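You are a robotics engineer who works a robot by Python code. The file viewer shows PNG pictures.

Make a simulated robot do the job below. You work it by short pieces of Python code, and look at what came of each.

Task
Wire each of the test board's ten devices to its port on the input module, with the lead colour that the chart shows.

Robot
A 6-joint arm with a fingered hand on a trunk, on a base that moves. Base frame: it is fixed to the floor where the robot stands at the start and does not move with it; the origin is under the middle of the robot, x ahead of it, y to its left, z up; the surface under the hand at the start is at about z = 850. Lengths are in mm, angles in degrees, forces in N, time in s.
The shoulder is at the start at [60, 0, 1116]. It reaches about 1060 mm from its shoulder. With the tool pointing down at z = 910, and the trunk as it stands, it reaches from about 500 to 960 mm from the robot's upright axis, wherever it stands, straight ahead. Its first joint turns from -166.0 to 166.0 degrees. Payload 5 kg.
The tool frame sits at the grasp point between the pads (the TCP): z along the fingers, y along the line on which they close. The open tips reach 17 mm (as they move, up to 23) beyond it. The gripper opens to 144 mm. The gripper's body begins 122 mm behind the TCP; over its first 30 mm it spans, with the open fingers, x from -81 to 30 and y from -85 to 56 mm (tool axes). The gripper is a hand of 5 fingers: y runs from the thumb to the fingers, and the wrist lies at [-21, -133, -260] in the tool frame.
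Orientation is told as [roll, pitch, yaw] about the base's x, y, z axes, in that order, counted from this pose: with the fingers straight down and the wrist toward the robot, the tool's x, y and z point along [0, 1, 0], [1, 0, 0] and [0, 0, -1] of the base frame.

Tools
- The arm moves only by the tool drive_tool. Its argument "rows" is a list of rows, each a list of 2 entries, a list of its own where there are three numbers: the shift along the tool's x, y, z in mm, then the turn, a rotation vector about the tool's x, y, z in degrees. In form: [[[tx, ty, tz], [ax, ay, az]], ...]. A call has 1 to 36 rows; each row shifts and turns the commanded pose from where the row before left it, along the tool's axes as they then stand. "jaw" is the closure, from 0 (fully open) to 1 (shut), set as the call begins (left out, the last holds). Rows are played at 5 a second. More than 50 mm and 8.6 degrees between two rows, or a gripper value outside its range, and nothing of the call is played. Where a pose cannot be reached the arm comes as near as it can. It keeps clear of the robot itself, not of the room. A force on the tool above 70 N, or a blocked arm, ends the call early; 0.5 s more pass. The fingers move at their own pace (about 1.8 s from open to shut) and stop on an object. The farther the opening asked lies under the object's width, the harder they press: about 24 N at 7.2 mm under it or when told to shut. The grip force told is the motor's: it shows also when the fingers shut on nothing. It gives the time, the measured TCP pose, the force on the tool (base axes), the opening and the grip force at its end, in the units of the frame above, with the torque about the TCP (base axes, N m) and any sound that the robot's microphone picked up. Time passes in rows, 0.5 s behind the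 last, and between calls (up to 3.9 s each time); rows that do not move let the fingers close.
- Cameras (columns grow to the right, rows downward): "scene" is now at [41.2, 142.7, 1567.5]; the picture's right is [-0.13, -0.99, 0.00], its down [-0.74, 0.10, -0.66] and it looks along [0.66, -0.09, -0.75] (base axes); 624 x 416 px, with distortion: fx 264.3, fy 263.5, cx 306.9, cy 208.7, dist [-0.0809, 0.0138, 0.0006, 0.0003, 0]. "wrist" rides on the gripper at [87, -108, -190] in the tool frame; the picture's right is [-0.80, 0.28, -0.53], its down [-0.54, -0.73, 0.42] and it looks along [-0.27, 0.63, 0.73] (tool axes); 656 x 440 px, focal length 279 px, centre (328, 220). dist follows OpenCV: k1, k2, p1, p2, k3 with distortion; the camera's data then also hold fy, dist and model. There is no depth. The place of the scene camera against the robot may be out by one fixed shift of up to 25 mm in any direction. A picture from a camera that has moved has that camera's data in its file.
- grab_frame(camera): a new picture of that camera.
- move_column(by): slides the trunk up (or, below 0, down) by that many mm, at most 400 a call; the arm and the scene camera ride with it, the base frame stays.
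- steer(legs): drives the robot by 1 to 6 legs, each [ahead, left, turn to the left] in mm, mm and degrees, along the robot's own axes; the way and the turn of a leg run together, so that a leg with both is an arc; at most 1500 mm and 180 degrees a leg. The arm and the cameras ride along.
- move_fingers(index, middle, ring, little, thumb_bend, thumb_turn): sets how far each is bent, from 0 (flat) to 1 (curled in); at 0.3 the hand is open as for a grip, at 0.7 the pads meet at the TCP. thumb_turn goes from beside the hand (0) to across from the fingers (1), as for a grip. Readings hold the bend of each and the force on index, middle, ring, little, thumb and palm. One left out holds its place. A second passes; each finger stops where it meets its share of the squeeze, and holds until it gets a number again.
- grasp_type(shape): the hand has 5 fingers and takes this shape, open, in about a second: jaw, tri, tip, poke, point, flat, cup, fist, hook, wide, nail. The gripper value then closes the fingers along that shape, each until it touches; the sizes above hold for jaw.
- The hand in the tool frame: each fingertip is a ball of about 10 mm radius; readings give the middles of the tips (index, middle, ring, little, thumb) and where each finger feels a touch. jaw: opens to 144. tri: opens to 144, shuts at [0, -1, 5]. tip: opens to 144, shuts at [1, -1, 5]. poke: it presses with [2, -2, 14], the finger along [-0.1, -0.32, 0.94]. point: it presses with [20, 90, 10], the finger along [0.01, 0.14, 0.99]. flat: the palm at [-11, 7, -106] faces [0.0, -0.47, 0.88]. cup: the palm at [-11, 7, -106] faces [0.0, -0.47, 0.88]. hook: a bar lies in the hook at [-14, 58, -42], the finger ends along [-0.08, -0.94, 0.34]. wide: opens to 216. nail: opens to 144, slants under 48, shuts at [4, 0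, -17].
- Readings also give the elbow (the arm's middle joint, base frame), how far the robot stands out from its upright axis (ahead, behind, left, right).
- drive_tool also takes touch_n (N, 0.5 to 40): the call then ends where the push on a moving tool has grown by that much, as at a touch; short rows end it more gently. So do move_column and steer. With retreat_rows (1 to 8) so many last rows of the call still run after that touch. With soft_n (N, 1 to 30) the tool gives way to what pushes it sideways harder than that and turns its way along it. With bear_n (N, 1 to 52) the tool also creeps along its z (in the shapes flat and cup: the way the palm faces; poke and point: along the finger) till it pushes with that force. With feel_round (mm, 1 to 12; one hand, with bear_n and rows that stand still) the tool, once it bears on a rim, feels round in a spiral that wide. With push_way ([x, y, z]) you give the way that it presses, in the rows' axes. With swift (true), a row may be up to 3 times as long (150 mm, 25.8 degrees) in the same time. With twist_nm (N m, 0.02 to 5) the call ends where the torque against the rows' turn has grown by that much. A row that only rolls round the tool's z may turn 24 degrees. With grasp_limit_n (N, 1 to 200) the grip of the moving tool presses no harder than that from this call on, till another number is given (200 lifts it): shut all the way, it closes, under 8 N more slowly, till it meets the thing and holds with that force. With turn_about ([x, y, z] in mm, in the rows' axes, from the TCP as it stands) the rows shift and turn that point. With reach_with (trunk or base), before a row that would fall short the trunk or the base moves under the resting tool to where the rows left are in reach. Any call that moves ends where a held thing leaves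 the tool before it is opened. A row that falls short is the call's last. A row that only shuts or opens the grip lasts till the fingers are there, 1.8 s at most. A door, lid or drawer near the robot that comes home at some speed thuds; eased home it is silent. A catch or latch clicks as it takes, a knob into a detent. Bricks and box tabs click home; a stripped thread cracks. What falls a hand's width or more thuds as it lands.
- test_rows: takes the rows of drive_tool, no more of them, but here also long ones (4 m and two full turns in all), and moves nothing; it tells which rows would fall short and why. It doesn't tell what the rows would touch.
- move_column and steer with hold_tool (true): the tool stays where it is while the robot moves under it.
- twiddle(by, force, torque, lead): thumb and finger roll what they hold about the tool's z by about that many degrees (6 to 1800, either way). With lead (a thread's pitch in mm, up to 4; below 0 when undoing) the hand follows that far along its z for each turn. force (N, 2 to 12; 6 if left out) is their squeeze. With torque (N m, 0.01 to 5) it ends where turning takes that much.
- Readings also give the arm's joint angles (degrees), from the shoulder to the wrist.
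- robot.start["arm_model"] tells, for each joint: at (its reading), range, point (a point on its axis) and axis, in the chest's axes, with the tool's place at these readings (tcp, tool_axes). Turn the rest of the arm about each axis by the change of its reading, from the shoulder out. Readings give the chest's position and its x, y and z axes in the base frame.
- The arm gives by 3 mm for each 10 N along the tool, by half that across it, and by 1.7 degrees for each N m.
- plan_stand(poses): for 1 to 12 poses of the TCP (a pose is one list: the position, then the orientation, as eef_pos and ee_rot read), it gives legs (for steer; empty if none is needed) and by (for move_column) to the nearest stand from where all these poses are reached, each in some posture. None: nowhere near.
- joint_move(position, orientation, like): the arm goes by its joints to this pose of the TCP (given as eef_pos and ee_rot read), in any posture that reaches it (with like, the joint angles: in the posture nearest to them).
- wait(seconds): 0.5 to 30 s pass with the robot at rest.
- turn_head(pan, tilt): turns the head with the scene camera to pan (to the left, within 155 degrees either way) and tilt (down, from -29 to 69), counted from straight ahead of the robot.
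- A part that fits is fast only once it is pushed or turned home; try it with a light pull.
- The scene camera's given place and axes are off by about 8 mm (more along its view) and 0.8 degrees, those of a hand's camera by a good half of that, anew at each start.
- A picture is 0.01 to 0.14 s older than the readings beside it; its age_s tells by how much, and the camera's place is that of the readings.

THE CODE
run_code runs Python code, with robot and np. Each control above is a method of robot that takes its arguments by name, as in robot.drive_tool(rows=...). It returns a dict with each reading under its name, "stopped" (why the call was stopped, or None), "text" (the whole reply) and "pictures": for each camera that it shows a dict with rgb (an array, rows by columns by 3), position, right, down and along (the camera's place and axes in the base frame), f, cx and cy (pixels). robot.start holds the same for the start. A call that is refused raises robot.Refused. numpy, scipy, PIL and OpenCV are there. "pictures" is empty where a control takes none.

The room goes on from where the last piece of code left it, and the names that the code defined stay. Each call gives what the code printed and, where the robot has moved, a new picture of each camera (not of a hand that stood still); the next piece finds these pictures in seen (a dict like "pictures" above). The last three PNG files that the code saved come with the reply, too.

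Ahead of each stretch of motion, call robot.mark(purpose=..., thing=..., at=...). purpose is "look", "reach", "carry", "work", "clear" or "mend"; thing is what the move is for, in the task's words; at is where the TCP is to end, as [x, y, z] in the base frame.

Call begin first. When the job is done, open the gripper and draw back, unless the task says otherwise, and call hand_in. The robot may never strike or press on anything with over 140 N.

Request:
begin()

```text
The code runs in /workdir/runs/start0.
time_s: 0.0
eef_pos: [490.5, -86.3, 1130.3]
ee_rot: [0.1, 0.0, -0.1]
force: [0.6, -0.1, 0.2]
moment: [0.01, -0.03, 0.03]
width: 143.9
grip_force: 0.1
shape: jaw
bend: [0.3, 0.3, 0.3, 0.3, 0.3, 0.97]
finger forces: [0.0, 0.0, 0.0, 0.0, 0.1, 0.0]
fingertips: [[9.5, 80.9, 4.3], [-16.2, 81.5, 5.6], [-39.0, 82.8, -0.1], [-60.8, 79.6, -26.0], [0.6, -83.2, 3.0]]
joint angles: [20.1, -21.0, 0.0, 126.3, 6.0, 47.6, -42.9]
elbow: [-24.2, 31.9, 1460.5]
trunk travel left (down, up): [-525.0, 65.0]
robot x, y, heading: [-0.9, 0.4, 0.2]
stands out: [598.0, 319.0, 319.0, 319.0]
chest position: [-0.8, 0.6, 1115.8]
chest axes: [[1.0, 0.0, -0.0003], [0.0, 1.0, -0.0002], [0.0003, 0.0002, 1.0]]
head pan, tilt: [-7.7, 48.6]
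at 0 s; pictures: scene, wrist
```

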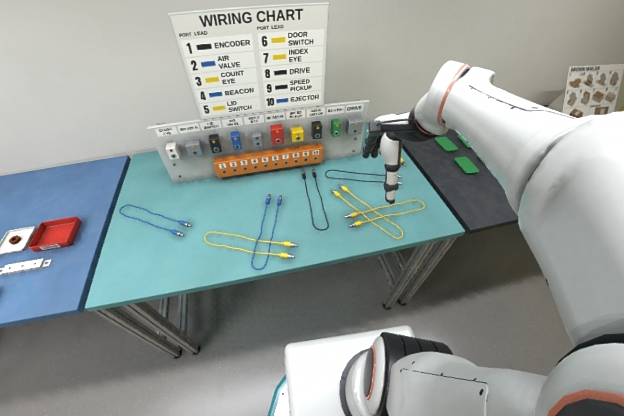

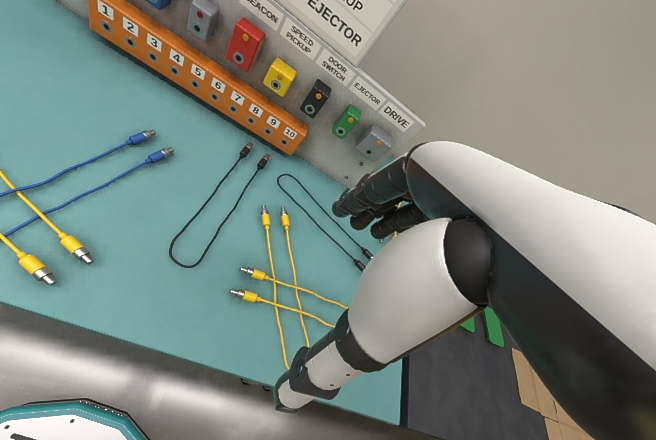

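```python
import numpy as np, cv2, json
from PIL import Image
s=robot.start
print({k:(v if k not in('pictures','text') else None) for k,v in s.items()})
for c,p in s['pictures'].items():
    print(c,{k:v for k,v in p.items() if k!='rgb'})
def save(img,name,box=None,sc=3):
    a=img if box is None else img[box[1]:box[3],box[0]:box[2]]
    a=cv2.resize(a,None,fx=sc,fy=sc,interpolation=cv2.INTER_CUBIC)
    Image.fromarray(a).save(name)
save(s['pictures']['scene']['rgb'],'a.png',(130,0,400,200),5)
save(s['pictures']['scene']['rgb'],'b.png',(90,130,470,310),4)
save(s['pictures']['wrist']['rgb'],'c.png',None,2.4)
```

```text
{'stopped': None, 'text': None, 'time_s': 0.0, 'eef_pos': [490.5, -86.3, 1130.3], 'ee_rot': [0.1, 0.0, -0.1], 'force': [0.6, -0.1, 0.2], 'moment': [0.01, -0.03, 0.03], 'width': 143.9, 'grip_force': 0.1, 'shape': 'jaw', 'bend': [0.3, 0.3, 0.3, 0.3, 0.3, 0.97], 'finger forces': [0.0, 0.0, 0.0, 0.0, 0.1, 0.0], 'fingertips': [[9.5, 80.9, 4.3], [-16.2, 81.5, 5.6], [-39.0, 82.8, -0.1], [-60.8, 79.6, -26.0], [0.6, -83.2, 3.0]], 'joint angles': [20.1, -21.0, 0.0, 126.3, 6.0, 47.6, -42.9], 'elbow': [-24.2, 31.9, 1460.5], 'trunk travel left (down, up)': [-525.0, 65.0], 'robot x, y, heading': [-0.9, 0.4, 0.2], 'stands out': [598.0, 319.0, 319.0, 319.0], 'chest position': [-0.8, 0.6, 1115.8], 'chest axes': [[1.0, 0.0, -0.0003], [0.0, 1.0, -0.0002], [0.0003, 0.0002, 1.0]], 'head pan, tilt': [-7.7, 48.6], 'pictures': None, 'arm_model': {'at': [20.14, -21.01, 0.0, 126.34, 6.03, 47.57, -42.91], 'range': [[-164.0, 164.0], [-84.0, 118.0], [0.0, 0.0], [2.0, 147.0], [-164.0, 164.0], [-164.0, 164.0], [-172.0, 172.0]], 'point': [[59.8, -0.2, -171.4], [59.7, -0.3, 0.3], [24.0, 12.8, 99.3], [-25.1, 30.7, 344.5], [103.5, -16.4, 347.6], [356.1, -109.1, 273.8], [398.2, -109.0, 217.9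]], 'axis': [[0.0003, 0.0002, -1.0], [0.3443, 0.9389, 0.0003], [0.0, 0.0, 0.0], [0.3443, 0.9389, 0.0003], [0.9055, -0.332, -0.2643], [0.772, 0.6341, -0.0442], [0.6021, 0.0002, -0.7985]], 'slides': [False, False, False, False, False, False, False], 'tcp': [489.5, -87.7, 13.7], 'tool_axes': [[0.0001, 1.0, 0.0004], [1.0, -0.0001, 0.0003], [0.0003, 0.0004, -1.0]]}}
scene {'position': array([  41.2,  142.7, 1567.5]), 'right': array([-1.332e-01, -9.911e-01,  3.000e-04]), 'down': array([-0.7435,  0.0998, -0.6612]), 'along': array([ 0.6553, -0.0883, -0.7502]), 'f': 264.3, 'cx': 306.9, 'cy': 208.7, 'fy': 263.5, 'dist': array([-0.0809,  0.0138,  0.0006,  0.0003,  0.    ]), 'model': 'radial', 'age_s': 0.014}
wrist {'position': array([3.8160e+02, 2.0000e-01, 1.3184e+03]), 'right': array([ 0.2854, -0.7964,  0.5332]), 'down': array([-0.7254, -0.543 , -0.4228]), 'along': array([ 0.6263, -0.2662, -0.7327]), 'f': 278.8, 'cx': 328.0, 'cy': 220.0, 'age_s': 0.015}
at 0 s; pictures: a.png, b.png, c.png
```

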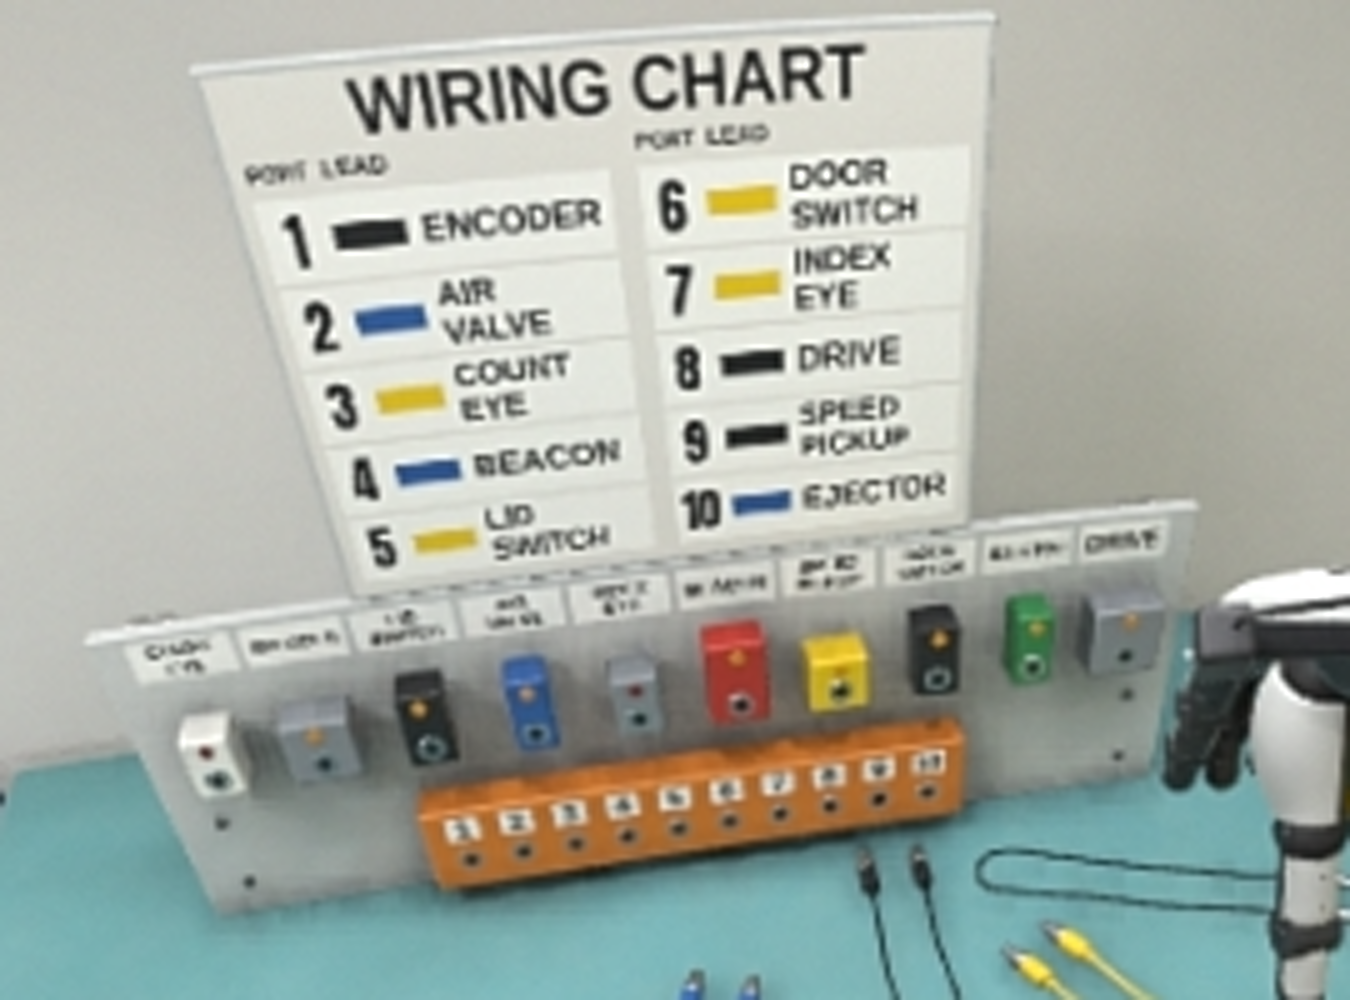

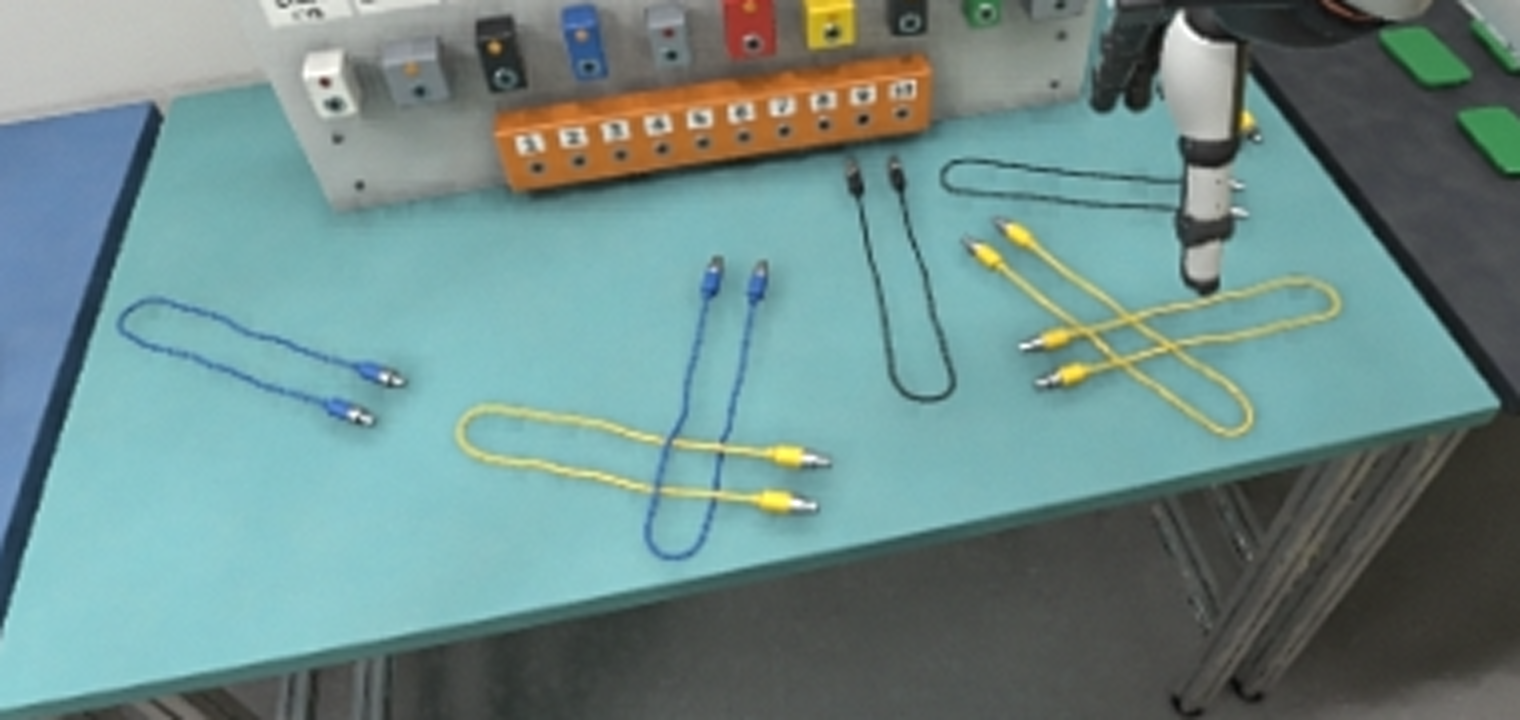

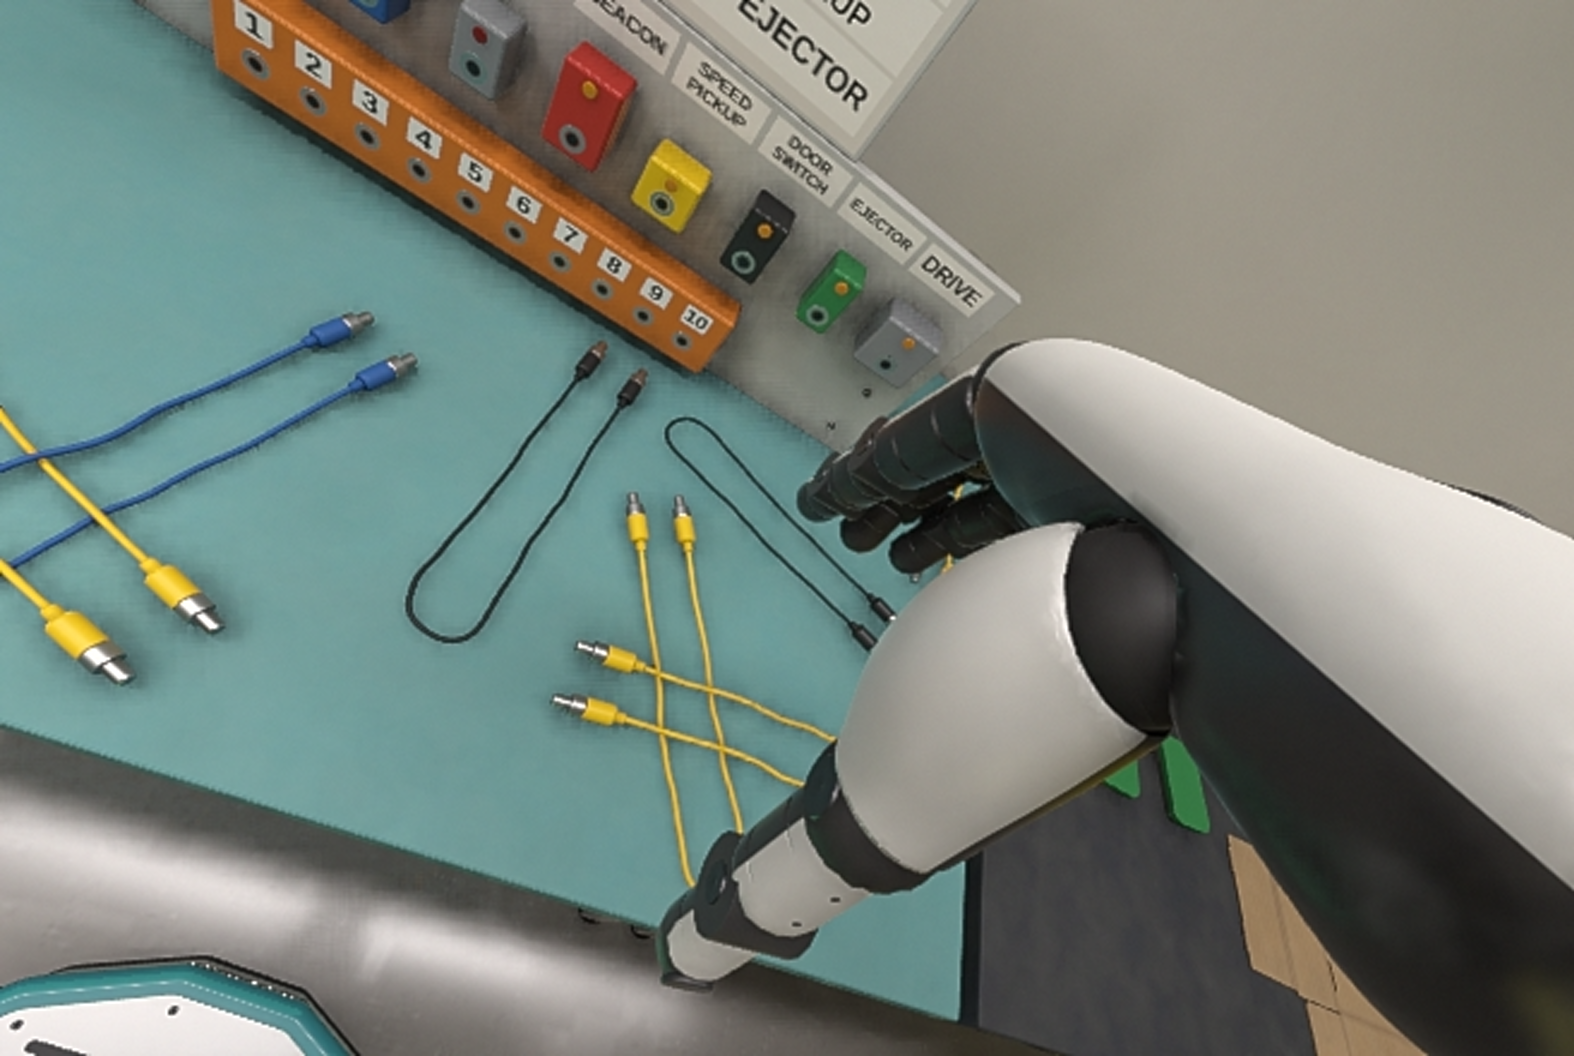

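```python
from scipy.spatial.transform import Rotation as Rot
np.set_printoptions(precision=1,suppress=True,linewidth=160)
def camK(p):
    return np.array([[p['f'],0,p['cx']],[0,p.get('fy',p['f']),p['cy']],[0,0,1.]])
def camR(p):
    M=np.array([p['right'],p['down'],p['along']],float).T
    U,_,V=np.linalg.svd(M); return U@V
def ray(p,uv):
    d=p.get('dist',None)
    n=cv2.undistortPointsIter(np.array([[uv]],float),camK(p),np.array(d) if d is not None else np.zeros(5),None,None,(cv2.TERM_CRITERIA_COUNT,50,0))[0,0] if hasattr(cv2,'undistortPointsIter') else cv2.undistortPoints(np.array([[uv]],float),camK(p),np.array(d) if d is not None else np.zeros(5))[0,0]
    v=camR(p)@np.array([n[0],n[1],1.]); return np.array(p['position'],float),v/np.linalg.norm(v)
def proj(p,X):
    X=np.atleast_2d(np.array(X,float)); c=(X-np.array(p['position']))@camR(p)
    d=p.get('dist',None)
    uv,_=cv2.projectPoints(c,np.zeros(3),np.zeros(3),camK(p),np.array(d) if d is not None else np.zeros(5))
    return uv[:,0,:]
def onz(p,uv,z):
    o,v=ray(p,uv); return o+v*(z-o[2])/v[2]
def tri(obs):
    A=np.zeros((3,3));b=np.zeros(3);rs=[ray(p,uv) for p,uv in obs]
    for o,v in rs:
        M=np.eye(3)-np.outer(v,v);A+=M;b+=M@o
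    X=np.linalg.solve(A,b)
    return X,[np.linalg.norm(np.cross(X-o,v)) for o,v in rs]
S0=s['pictures']['scene'];W0=s['pictures']['wrist']
def ua(u,v): return ((u+.5)/5-.5+130,(v+.5)/5-.5)
def ub(u,v): return ((u+.5)/4-.5+90,(v+.5)/4-.5+130)
def uc(u,v): return ((u+.5)/2.4-.5,(v+.5)/2.4-.5)
ps=[(471,860),(524,851),(576,843),(628,836),(679,828),(730,821),(780,813),(830,806),(879,799),(927,792)]
pw=[(255,64),(313,100),(367,135),(419,169),(468,201),(515,232),(560,261),(602,289),(643,316),(682,341)]
for a,b in zip(ps,pw): print('port',*tri([(S0,ua(*a)),(W0,uc(*b))]))
ds=[(639,719),(741,704),(840,690),(937,678),(1033,666),(1126,655)]
dw=[(473,67),(572,138),(661,203),(743,262),(817,315),(885,364)]
for a,b in zip(ds,dw): print('dev',*tri([(S0,ua(*a)),(W0,uc(*b))]))
for n,a,b in [('screw',(1126,694),(867,393)),('screw',(1118,755),(830,426)),('top right',(1197,503),(1021,298)),('chart BR',(968,523),(858,157)),('led red',(738,657),(589,90)),('10',(927,762),(696,320)),('1',(462,829),(253,24))]: print(n,*tri([(S0,ua(*a)),(W0,uc(*b))]))
for n,a,b in [('blue',(712,282),(328,332)),('blue',(758,287),(376,375)),('y',(790,457),(171,584)),('y',(775,501),(74,633)),('y',(1058,339),(622,659)),('y',(1074,374),(601,712)),('ytip',(832,462),(216,629)),('ytip',(818,507),(127,679)),('yrear',(770,455),(148,563)),('k',(854,182),(586,366)),('k',(897,178),(628,394))]: print(n,*tri([(S0,ub(*a)),(W0,uc(*b))]))
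for uv in [(0,712),(1497,408),(175,98),(1250,85)]: print(onz(S0,ub(*uv),850))
```

```text
port [800.9 343.  932.6] [np.float64(11.378639740342498), np.float64(11.378639740342413)]
port [802.2 303.9 935.6] [np.float64(11.159991137707985), np.float64(11.159991137708094)]
port [802.6 265.5 938.4] [np.float64(11.110115959446455), np.float64(11.110115959446306)]
port [803.2 227.3 940.3] [np.float64(10.831886486262144), np.float64(10.831886486261682)]
port [802.7 189.5 943.9] [np.float64(10.941150170901654), np.float64(10.941150170901794)]
port [801.4 151.8 947.5] [np.float64(10.797379392705329), np.float64(10.7973793927054)]
port [799.3 114.9 952.5] [np.float64(10.850745776694547), np.float64(10.850745776694827)]
port [792.2  78.5 960.9] [np.float64(10.721928402761447), np.float64(10.721928402761431)]
port [785.5  43.3 969.2] [np.float64(10.600591391024833), np.float64(10.600591391025004)]
port [774.9  10.2 980.9] [np.float64(10.217082045798296), np.float64(10.217082045798199)]
dev [ 815.5  208.8 1030.3] [np.float64(11.844364828800934), np.float64(11.844364828801119)]
dev [ 815.6  138.1 1035.1] [np.float64(12.248386183303877), np.float64(12.248386183304145)]
dev [ 813.5   69.4 1040.8] [np.float64(12.885763742916074), np.float64(12.885763742915701)]
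dev [ 809.2    2.7 1047.6] [np.float64(12.79942256252414), np.float64(12.799422562524486)]
dev [ 777.5  -56.  1072.4] [np.float64(12.781912456774814), np.float64(12.78191245677454)]
dev [ 672.2  -82.1 1144.2] [np.float64(12.710488584708424), np.float64(12.71048858470835)]
screw [ 551.5  -46.  1205.9] [np.float64(9.729820207881918), np.float64(9.729820207881648)]
screw [ 602.8  -63.2 1137.6] [np.float64(5.432165462795864), np.float64(5.432165462795727)]
top right [1177.9 -297.1  992.2] [np.float64(6.402424038713956), np.float64(6.402424038713839)]
chart BR [ 926.7  -30.3 1102.4] [np.float64(12.114183100449921), np.float64(12.114183100449868)]
led red [ 820.3  138.3 1068.6] [np.float64(12.900192484603071), np.float64(12.90019248460277)]
10 [783.1   9.8 999.4] [np.float64(11.116061606847317), np.float64(11.116061606847333)]
1 [802.4 343.6 959.9] [np.float64(11.738380862662924), np.float64(11.73838086266274)]
blue [655.  188.1 917.3] [np.float64(8.502648109047884), np.float64(8.502648109047973)]
blue [645.  150.4 918.2] [np.float64(7.235192522687399), np.float64(7.235192522687166)]
y [481.8 139.9 910.6] [np.float64(3.116056808724024), np.float64(3.1160568087241)]
y [446.6 153.3 908.1] [np.float64(3.8405216813177714), np.float64(3.8405216813177567)]
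y [545.1 -70.9 942.7] [np.float64(2.0888151061574267), np.float64(2.0888151061572553)]
y [513.6 -75.7 937.4] [np.float64(2.494770268847054), np.float64(2.4947702688470557)]
ytip [471.5 110.  914.2] [np.float64(2.591719038367), np.float64(2.591719038366871)]
ytip [438.3 123.6 908.1] [np.float64(3.012884654983529), np.float64(3.012884654983667)]
yrear [486.2 154.4 909.3] [np.float64(3.361915135196284), np.float64(3.3619151351962824)]
k [734.4  56.8 942.1] [np.float64(10.197562493051931), np.float64(10.197562493051844)]
k [720.3  21.1 956.6] [np.float64(8.987027078133938), np.float64(8.987027078133949)]
[376.7 723.6 850. ]
[ 491.2 -464.9  850. ]
[1111.7  812.2  850. ]
[ 960.4 -420.   850. ]
at 0 s; pictures: none, as the robot has not moved
```

```python
from scipy.optimize import least_squares
R0=np.array([[0,1,0],[1,0,0],[0,0,-1.]]).T
def Rof(rpy): return Rot.from_euler('xyz',rpy,degrees=True).as_matrix()@R0
def rpyof(R): return Rot.from_matrix(R@R0.T).as_euler('xyz',degrees=True)
def adj(p,dt,dr):
    q=dict(p); R=camR(p); q['position']=np.array(p['position'])+R@np.array(dt)
    R2=R@Rot.from_rotvec(np.radians(dr)).as_matrix(); q['right'],q['down'],q['along']=R2.T; return q
tab=[((712,282),(328,332)),((758,287),(376,375)),((790,457),(171,584)),((775,501),(74,633)),((1058,339),(622,659)),((1074,374),(601,712)),((854,182),(586,366)),((897,178),(628,394)),((1016,235),(683,528)),((988,257),(637,528))]
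Rt=Rof(s['ee_rot']);Pt=np.array(s['eef_pos'])
th=Pt+Rt@np.array(s['fingertips'][4]); ix=Pt+Rt@np.array(s['fingertips'][0])
print(proj(S0,[th,ix]),ub(1200,275),ub(1103,98)); print(proj(W0,[th,ix]),uc(695,955),uc(820,500))
def res(x,pr=False):
    S=adj(S0,x[0:3],x[3:6]);W=adj(W0,x[6:9],x[9:12]);r=[]
    r+=list(x[0:3]/14)+list(x[3:6]/.5)+list(x[6:9]/3)+list(x[9:12]/.3)
    zt=x[12]; r.append((zt-858)/5)
    for a,b in tab:
        X=onz(W,uc(*b),zt); r+=list((proj(S,X)[0]-ub(*a))/.5)
        if pr: print('plug',X)
    p0=x[13:16];yaw=x[16];pit=x[17];u=np.array([np.sin(yaw),-np.cos(yaw),0]);n=np.array([np.cos(yaw),np.sin(yaw),0])
    for i,(a,b) in enumerate(zip(ps,pw)):
        X=p0+u*pit*i; r+=list((proj(S,X)[0]-ua(*a))/.3)+list((proj(W,X)[0]-uc(*b))/.3)
    r+=list((proj(S,th)[0]-ub(1200,275))/1.5)
    if pr:
        for a,b in zip(ds,dw): print('dev',*tri([(S,ua(*a)),(W,uc(*b))]))
        for n_,a,b in [('screw',(1126,694),(867,393)),('screw',(1118,755),(830,426)),('top right',(1197,503),(1021,298)),('chart BR',(968,523),(858,157)),('led red',(738,657),(589,90)),('10',(927,762),(696,320)),('1',(462,829),(253,24))]: print(n_,*tri([(S,ua(*a)),(W,uc(*b))]))
        return S,W
    return np.array(r)
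x0=np.r_[np.zeros(12),858,870,350,900,0,42]
o=least_squares(res,x0);print(np.round(o.x,3).tolist(),o.cost,len(o.fun))
Sa,Wa=res(o.x,True)
for uv in [(0,712),(1497,408),(175,98),(1250,85),(340,212),(1085,100)]: print(onz(Sa,ub(*uv),850))
print('len',onz(Wa,uc(216,629),858)-onz(Wa,uc(148,563),858))
save(W0['rgb'],'a.png',(0,200,130,310),10)
save(W0['rgb'],'b.png',(180,0,440,190),6)
save(S0['rgb'],'c.png',(320,100,470,250),8)
```

```text
[[385.7 207. ]
 [362.2 162.1]] (389.625, 198.375) (365.375, 154.125)
[[287.1 389.4]
 [340.9 205.6]] (289.2916666666667, 397.625) (341.375, 208.04166666666669)
[-10.642, 14.208, -0.704, -0.582, 0.198, -0.06, 0.438, -0.649, 0.498, 0.098, 0.188, -0.121, 859.208, 825.058, 363.454, 896.913, 0.094, 39.834] 10.13787528025975 75
plug [686.7 206.7 859.2]
plug [677.8 165.2 859.2]
plug [494.1 153.  859.2]
plug [453.6 166.1 859.2]
plug [585.  -85.9 859.2]
plug [544.2 -90.  859.2]
plug [800.7  60.8 859.2]
plug [801.9  18.9 859.2]
plug [712.4 -80.5 859.2]
plug [687.5 -47.5 859.2]
dev [ 839.7  221.9 1000.6] [np.float64(0.12013308606772391), np.float64(0.12013308606787115)]
dev [ 845.8  148.2 1001.7] [np.float64(0.17458233022874695), np.float64(0.1745823302287465)]
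dev [ 853.5   75.3 1001.2] [np.float64(0.7231707987233861), np.float64(0.7231707987236866)]
dev [864.6   1.5 998.2] [np.float64(0.47526665278787433), np.float64(0.4752666527879634)]
dev [ 863.1  -70.6 1003.9] [np.float64(0.40630486968831614), np.float64(0.40630486968814067)]
dev [ 854.8 -138.6 1013.6] [np.float64(0.3821524316512962), np.float64(0.38215243165111273)]
screw [ 910.5 -163.7  939.7] [np.float64(0.34269267001463216), np.float64(0.3426926700146239)]
screw [ 887.3 -156.3  897.2] [np.float64(0.46667338374345885), np.float64(0.4666733837433155)]
top right [ 903.6 -191.  1106.8] [np.float64(0.9034422867804696), np.float64(0.903442286780364)]
chart BR [ 897.3  -23.  1104.7] [np.float64(0.70893411816787), np.float64(0.7089341181678485)]
led red [ 843.6  147.4 1041.9] [np.float64(0.5759703809309712), np.float64(0.5759703809313026)]
10 [865.3   6.8 920.9] [np.float64(0.33335752908861815), np.float64(0.3333575290885536)]
1 [824.5 363.3 926.9] [np.float64(0.4154092342121858), np.float64(0.4154092342122779)]
[354.3 723.  850. ]
[ 465.6 -444.4  850. ]
[1064.3  801.8  850. ]
[ 920.5 -397.2  850. ]
[842.2 570.2 850. ]
[ 915.5 -204.7  850. ]
len [-14.4 -47.7   0. ]
at 0 s; pictures: a.png, b.png, c.png
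```

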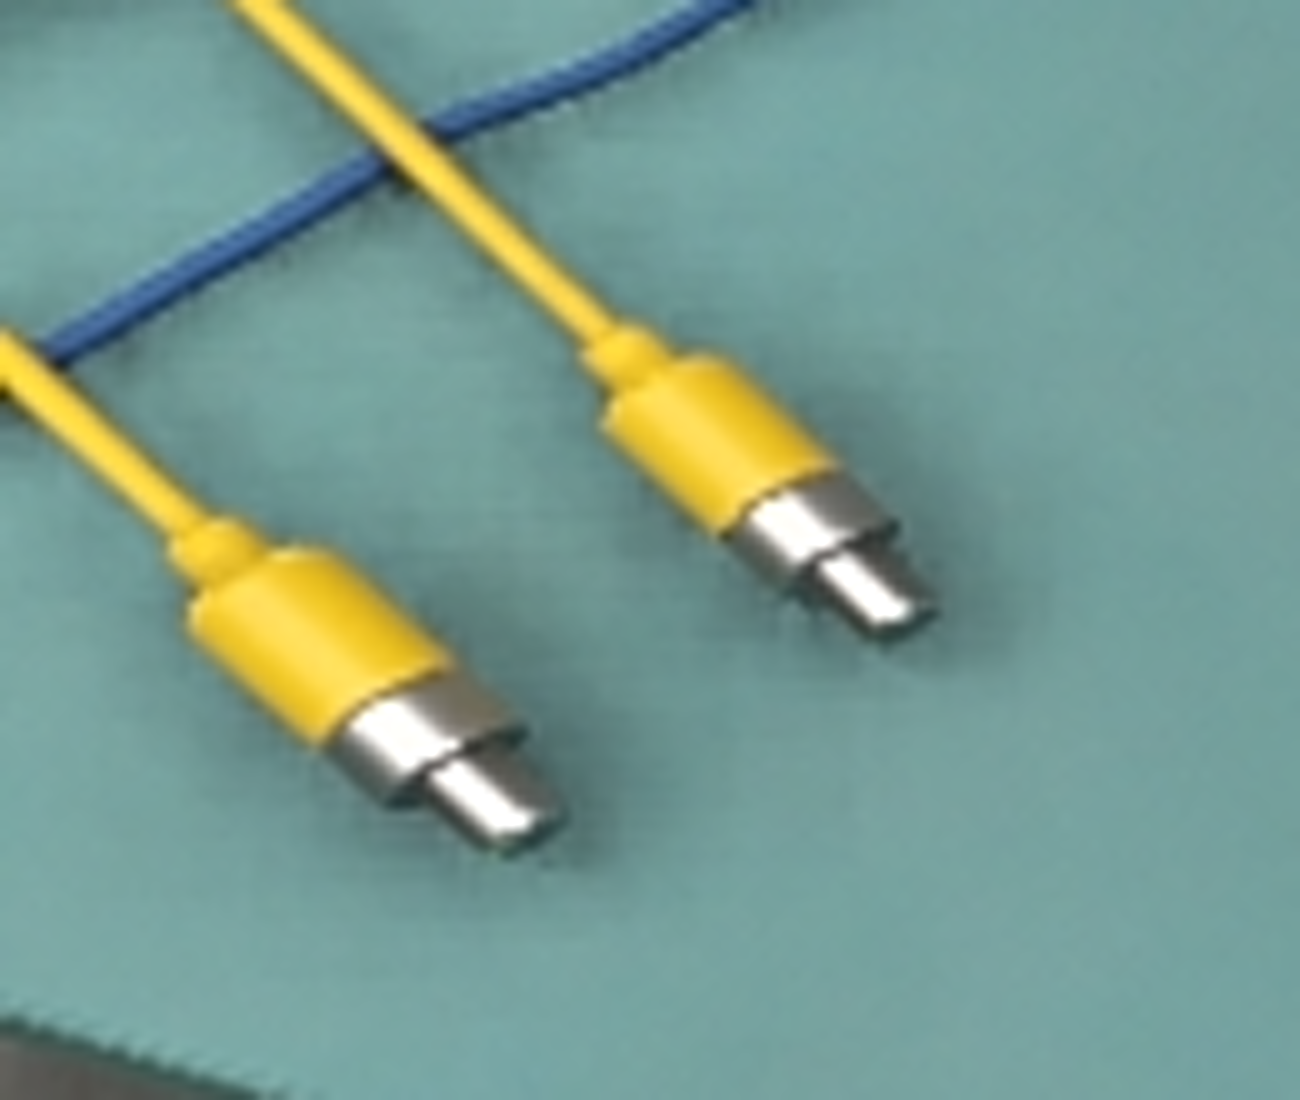

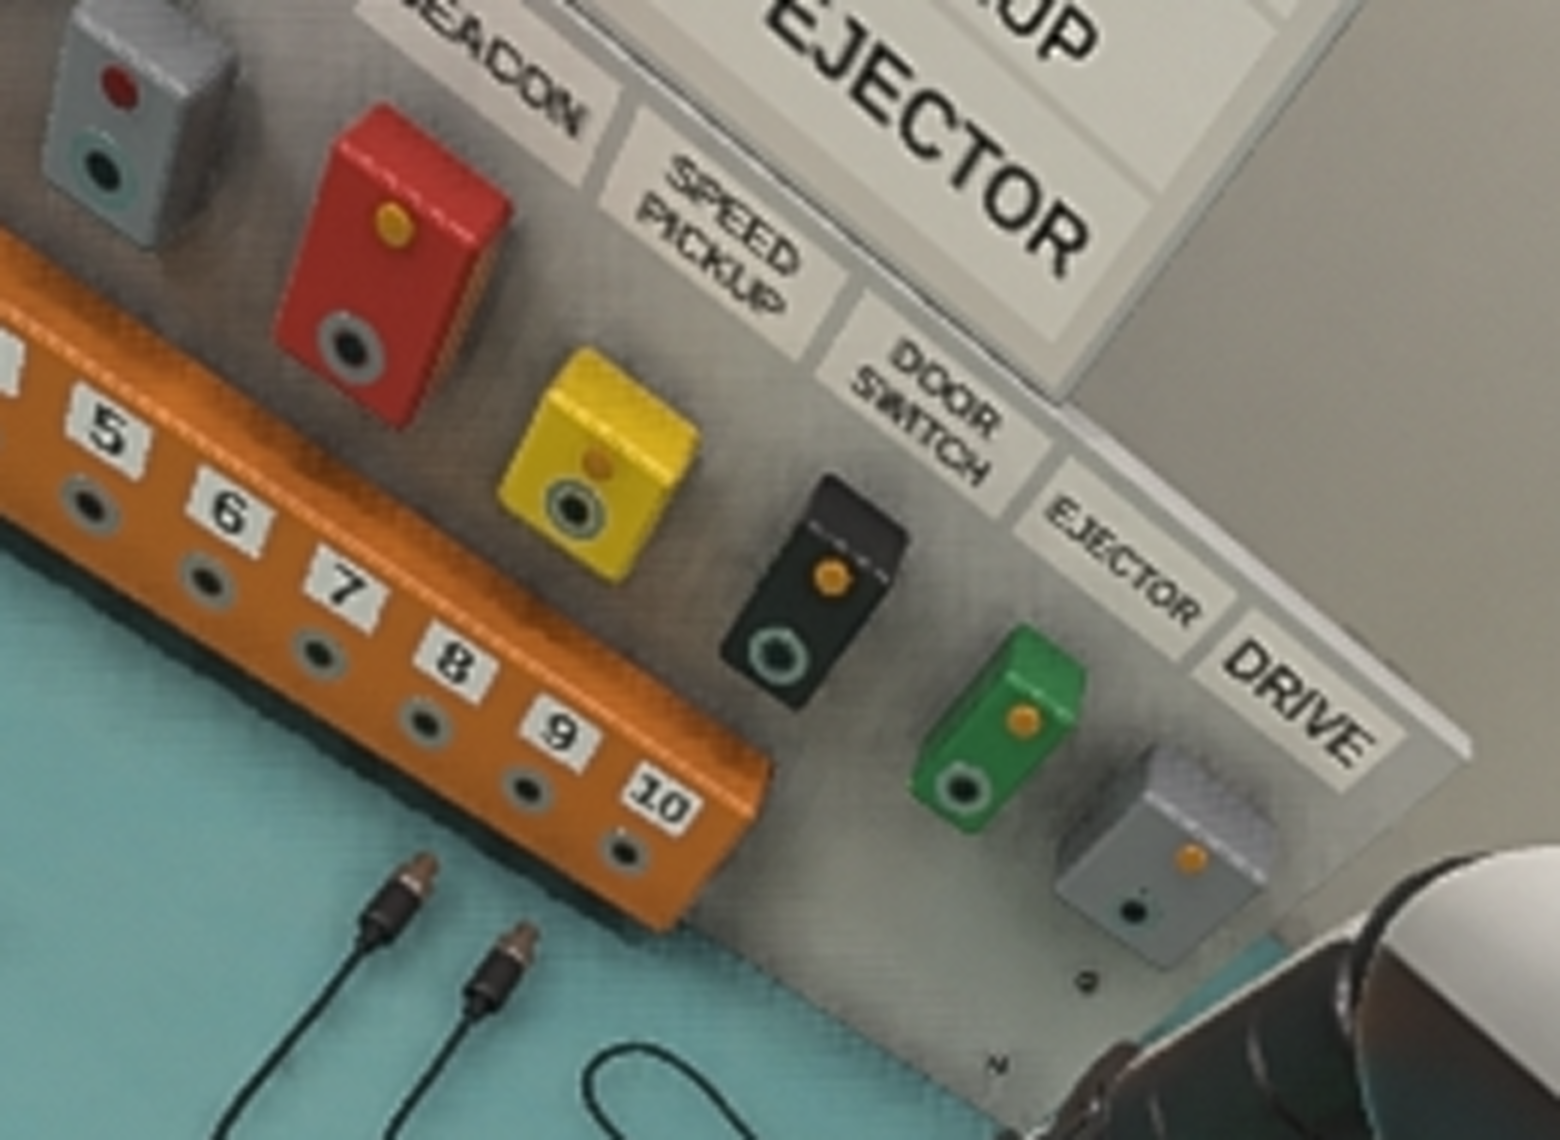

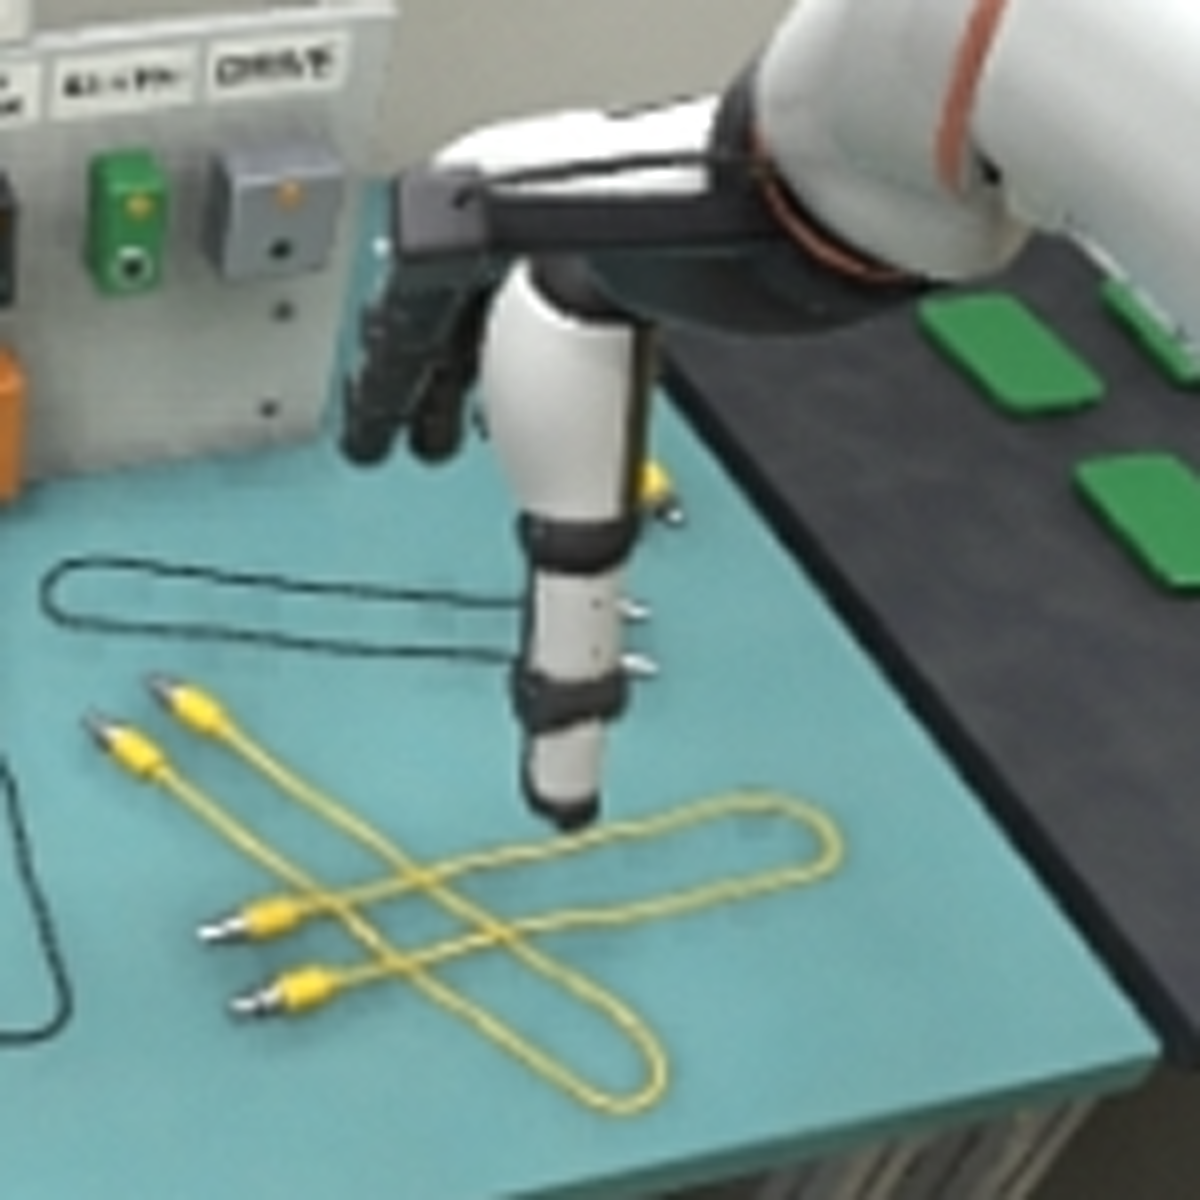

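```python
AM=s['arm_model']
JP=np.array(AM['point'],float);JA=np.array(AM['axis'],float);Q0=np.array(AM['at'],float);RNG=np.array(AM['range'],float)
JI=[0,1,3,4,5,6]
for i in JI: JA[i]/=np.linalg.norm(JA[i])
T0R=np.array(AM['tool_axes'],float).T; U,_,V=np.linalg.svd(T0R);T0R=U@V;T0P=np.array(AM['tcp'],float)
def rodr(a,t):
    K=np.array([[0,-a[2],a[1]],[a[2],0,-a[0]],[-a[1],a[0],0]]);return np.eye(3)+np.sin(t)*K+(1-np.cos(t))*K@K
def fk(q,full=False):
    R=np.eye(3);p=np.zeros(3);pts=[];axs=[]
    for i in JI:
        pts.append(R@JP[i]+p);axs.append(R@JA[i])
        Ri=rodr(JA[i],np.radians(q[i]-Q0[i])); p=p+R@(JP[i]-Ri@JP[i]);R=R@Ri
    P=R@T0P+p;Rr=R@T0R
    return (P,Rr,np.array(pts),np.array(axs)) if full else (P,Rr)
def ik(P,R,q,it=60):
    q=np.array(q,float)
    for k in range(it):
        p,r,pts,axs=fk(q,True)
        e=np.r_[(P-p)/300,Rot.from_matrix(R@r.T).as_rotvec()]
        J=np.vstack([np.cross(axs,p-pts).T/300,axs.T])
        if np.linalg.norm(e)<2e-4:break
        d=J.T@np.linalg.solve(J@J.T+1e-4*np.eye(6),e); m=np.abs(d).max()
        if m>.3:d*=.3/m
        q[JI]+=np.degrees(d); q=np.clip(q,RNG[:,0],RNG[:,1])
    return q,np.linalg.norm(e),np.linalg.svd(J)[1][-1]
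def Rz(a): return Rot.from_euler('z',a,degrees=True).as_matrix()
def tochest(P,R,st): # st: x,y,heading,chest z
    M=Rz(st[2]);return M.T@(np.array(P)-np.array([st[0],st[1],st[3]])),M.T@R
def Rgrip(psi,th,opt='A'):
    a=np.array([np.cos(np.radians(psi)),np.sin(np.radians(psi)),0]);up=np.array([0,0,1.]);t=np.radians(th)
    z=a*np.sin(t)-up*np.cos(t); x=(a*np.cos(t)+up*np.sin(t))*(1 if opt=='A' else -1)
    return np.array([x,np.cross(z,x),z]).T
def allik(P,R,st,n=30):
    p,r=tochest(P,R,st);rs=np.random.RandomState(0);out=[]
    for k in range(n):
        q=Q0.copy();q[0]=-np.degrees(np.arctan2(p[1],p[0]));q[1]=20;q[3]=90;q[4:]=rs.uniform(-160,160,3)
        q,e,sv=ik(p,r,q)
        if e<1e-3 and not any(np.abs(q-o[0]).max()<3 for o in out): out.append((q,sv))
    return out
def ucc(u,v): return ((u+.5)/8-.5+320,(v+.5)/8-.5+100)
pl={'B1a':(ub(358,368),ub(407,382)),'B1b':(ub(327,405),ub(376,420)),'B2a':(ub(708,298),ub(717,257)),'B2b':(ub(755,303),ub(763,261)),'Y1a':(ub(770,455),ub(832,462)),'Y1b':(ub(755,499),ub(818,507)),'K1a':(ub(857,196),ub(850,157)),'K1b':(ub(899,193),ub(894,155)),'Y2a':(ucc(228,725),ucc(150,680)),'Y2b':(ucc(165,773),ucc(88,720)),'Y3a':(ucc(312,910),ucc(200,935)),'Y3b':(ucc(342,982),ucc(230,1005)),'K2a':(ucc(520,603),ucc(648,612)),'K2b':(ucc(520,660),ucc(655,667)),'Y4':(ucc(640,465),ucc(680,520))}
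PL={}
for k,(a,b) in pl.items():
    A=onz(Sa,a,858);B=onz(Sa,b,858);psi=np.degrees(np.arctan2(*(B-A)[[1,0]]));d=(B-A)/np.linalg.norm(B-A);PL[k]=(B-d*33,psi);print(k,PL[k][0],round(psi),round(np.linalg.norm(B-A)))
st=(80,200,5.5,1116)
for nm,P,psi in [('p1',[803,361,897],5.5),('p10',[837,4,897],5.5),('d1',[790,513,1001],5.5),('d10',[852,-147,1001],5.5)]+[(k,v[0],v[1]) for k,v in PL.items() if k[-1]!='b']:
    for opt,th in(('A',28),('B',45)):
        print(nm,opt,[(np.round(q[JI]).astype(int).tolist(),round(sv,2)) for q,sv in allik(P,Rgrip(psi,th,opt),st,14)])
```

```text
B1a [623.4 496.3 858. ] -115 50
B1b [586.6 516.4 858. ] -115 49
B2a [688.6 206.5 858. ] -11 51
B2b [677.9 165.  858. ] -12 52
Y1a [493.4 151.8 858. ] -105 49
Y1b [454.8 166.8 858. ] -106 49
K1a [811.5  61.4 858. ] 0 58
K1b [808.8  18.8 858. ] -4 57
Y2a [710.9 -86.  858. ] 41 46
Y2b [686.6 -49.5 858. ] 37 48
Y3a [583.6 -85.  858. ] 98 52
Y3b [544.1 -89.  858. ] 96 50
K2a [ 759.8 -289.8  858. ] -103 64
K2b [ 720.3 -278.3  858. ] -101 66
Y4 [ 851.8 -362.7  858. ] -175 47
p1 A [([-23, 39, 94, -76, 65, 143], np.float64(0.34)), ([-23, 39, 94, 140, -65, -2], np.float64(0.35))]
p1 B [([5, 33, 109, -73, -47, 2], np.float64(0.26)), ([5, 33, 109, 82, 47, 157], np.float64(0.26))]
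p10 A [([14, 35, 100, -85, 35, 140], np.float64(0.2)), ([14, 35, 100, 114, -35, -22], np.float64(0.2))]
p10 B [([38, 50, 77, 41, 79, 158], np.float64(0.33)), ([38, 50, 78, -94, -79, 23], np.float64(0.31))]
d1 A [([-35, 42, 72, -74, 90, 125], np.float64(0.29)), ([-35, 42, 72, 159, -90, -2], np.float64(0.3))]
d1 B [([-12, 23, 106, -84, -32, 20], np.float64(0.18))]
d10 A [([28, 34, 86, -57, 33, 100], np.float64(0.2)), ([28, 34, 86, 140, -33, -63], np.float64(0.2))]
d10 B [([47, 66, 34, 21, 107, 167], np.float64(0.13)), ([47, 66, 34, -90, -107, 55], np.float64(0.12))]
B1a A [([-23, 76, 31, -98, -154, 129], np.float64(0.06))]
B1a B [([-44, 56, 72, -81, 105, 43], np.float64(0.29))]
B2a A [([-15, 30, 117, -79, 62, 162], np.float64(0.36)), ([-15, 30, 117, 135, -62, 16], np.float64(0.36))]
B2a B [([21, 24, 134, -53, -51, -21], np.float64(0.27)), ([21, 24, 134, 100, 51, 132], np.float64(0.27))]
Y1a A [([0, 36, 106, -158, -99, 65], np.float64(0.4))]
Y1a B [([-23, 19, 145, -100, 66, 83], np.float64(0.38)), ([-23, 19, 145, 116, -66, -61], np.float64(0.38))]
K1a A [([7, 37, 104, -88, 44, 151], np.float64(0.25)), ([7, 37, 104, 115, -44, -6], np.float64(0.25))]
K1a B [([34, 44, 95, 57, 65, 153], np.float64(0.34)), ([34, 44, 95, -87, -65, 9], np.float64(0.33))]
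Y2a A [([42, 31, 116, 121, 20, -105], np.float64(0.12)), ([42, 31, 116, -49, -20, 85], np.float64(0.12))]
Y2a B [([49, 70, 46, -8, 131, 118], np.float64(0.17)), ([49, 70, 46, -93, -131, 33], np.float64(0.15))]
Y3a A [([59, 40, 99, 36, 70, -108], np.float64(0.38)), ([59, 40, 99, -106, -70, 110], np.float64(0.37))]
Y3a B []
K2a A []
K2a B [([35, 49, 87, -116, 27, 61], np.float64(0.15)), ([35, 49, 87, 78, -26, -106], np.float64(0.15))]
Y4 A []
Y4 B []
at 0 s; pictures: none, as the robot has not moved
```

```python
def show(r,keys=('time_s','eef_pos','ee_rot','force','moment','width','grip_force','joint angles','finger forces','stopped')):
    print({k:r.get(k) for k in keys})
robot.mark(purpose='reach',thing='black lead',at=[560,190,1130])
r=robot.grasp_type(shape='tip');print(r['text'])
r=robot.steer(legs=[[50,220,5.5]]);print(r['text'])
```

```text
time_s: 0.9
eef_pos: [490.4, -86.3, 1130.5]
ee_rot: [0.1, 0.0, -0.2]
force: [0.5, -0.3, 0.6]
moment: [0.0, -0.01, 0.01]
width: 140.0
grip_force: 0.1
shape: tip
bend: [0.32, 0.9, 0.92, 0.92, 0.31, 0.97]
finger forces: [0.1, 0.0, 0.0, 0.1, 0.0, 0.0]
fingertips: [[1.2, 75.7, 6.0], [-12.7, -5.2, -61.6], [-35.8, -10.0, -70.9], [-52.0, -13.2, -78.7], [0.6, -83.2, 3.0]]
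joint angles: [20.1, -21.1, 0.0, 126.4, 5.9, 47.5, -42.7]
elbow: [-24.2, 31.9, 1460.5]
trunk travel left (down, up): [-525.0, 65.0]
robot x, y, heading: [-0.9, 0.4, 0.2]
stands out: [579.0, 319.0, 319.0, 319.0]
chest position: [-0.9, 0.6, 1115.8]
chest axes: [[1.0, 0.0, -0.0002], [0.0, 1.0, -0.0002], [0.0002, 0.0002, 1.0]]
head pan, tilt: [-7.7, 48.6]
time_s: 2.9
eef_pos: [534.1, 175.2, 1128.6]
ee_rot: [0.0, 0.0, 5.3]
force: [-0.7, -0.2, 0.2]
moment: [0.0, 0.0, 0.02]
width: 140.0
grip_force: 0.0
shape: tip
bend: [0.32, 0.93, 0.95, 0.96, 0.32, 0.97]
finger forces: [0.0, 0.0, 0.1, 0.0, 0.0, 0.0]
fingertips: [[1.2, 75.7, 6.0], [-12.4, -4.9, -66.0], [-35.1, -9.6, -77.9], [-51.1, -12.3, -87.4], [0.6, -83.2, 3.0]]
joint angles: [20.1, -21.0, 0.0, 126.4, 6.0, 47.5, -42.8]
elbow: [12.3, 244.9, 1462.0]
trunk travel left (down, up): [-525.0, 65.0]
robot x, y, heading: [38.5, 217.1, 5.4]
stands out: [580.0, 319.0, 319.0, 319.0]
chest position: [37.7, 217.5, 1115.8]
chest axes: [[0.9955, 0.0945, -0.0003], [-0.0945, 0.9955, -0.0003], [0.0002, 0.0003, 1.0]]
head pan, tilt: [-7.7, 48.6]
at 3 s; pictures: scene, wrist
```

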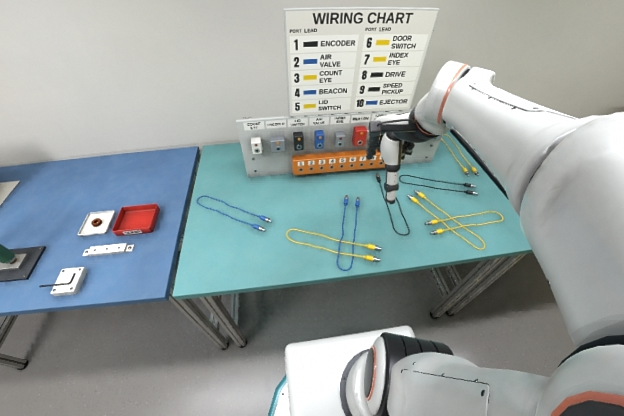

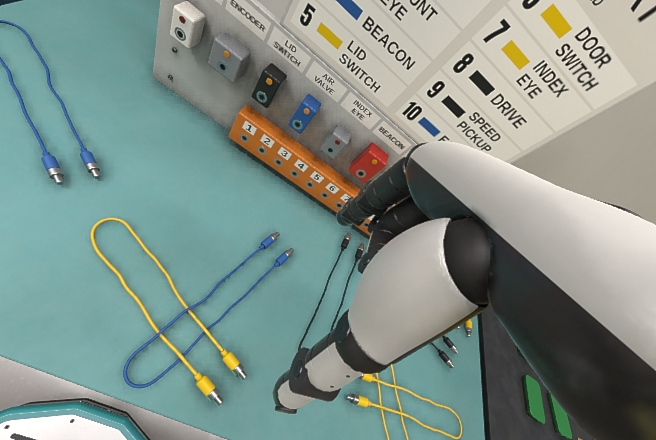

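```python
S1=seen['scene'];W1=seen['wrist'];r1=r
save(S1['rgb'],'a.png',(360,100,540,270),8)
save(W1['rgb'],'b.png',(140,0,420,250),5)
save(S1['rgb'],'c.png',(220,100,400,200),8)
```

```text
at 3 s; pictures: a.png, b.png, c.png
```

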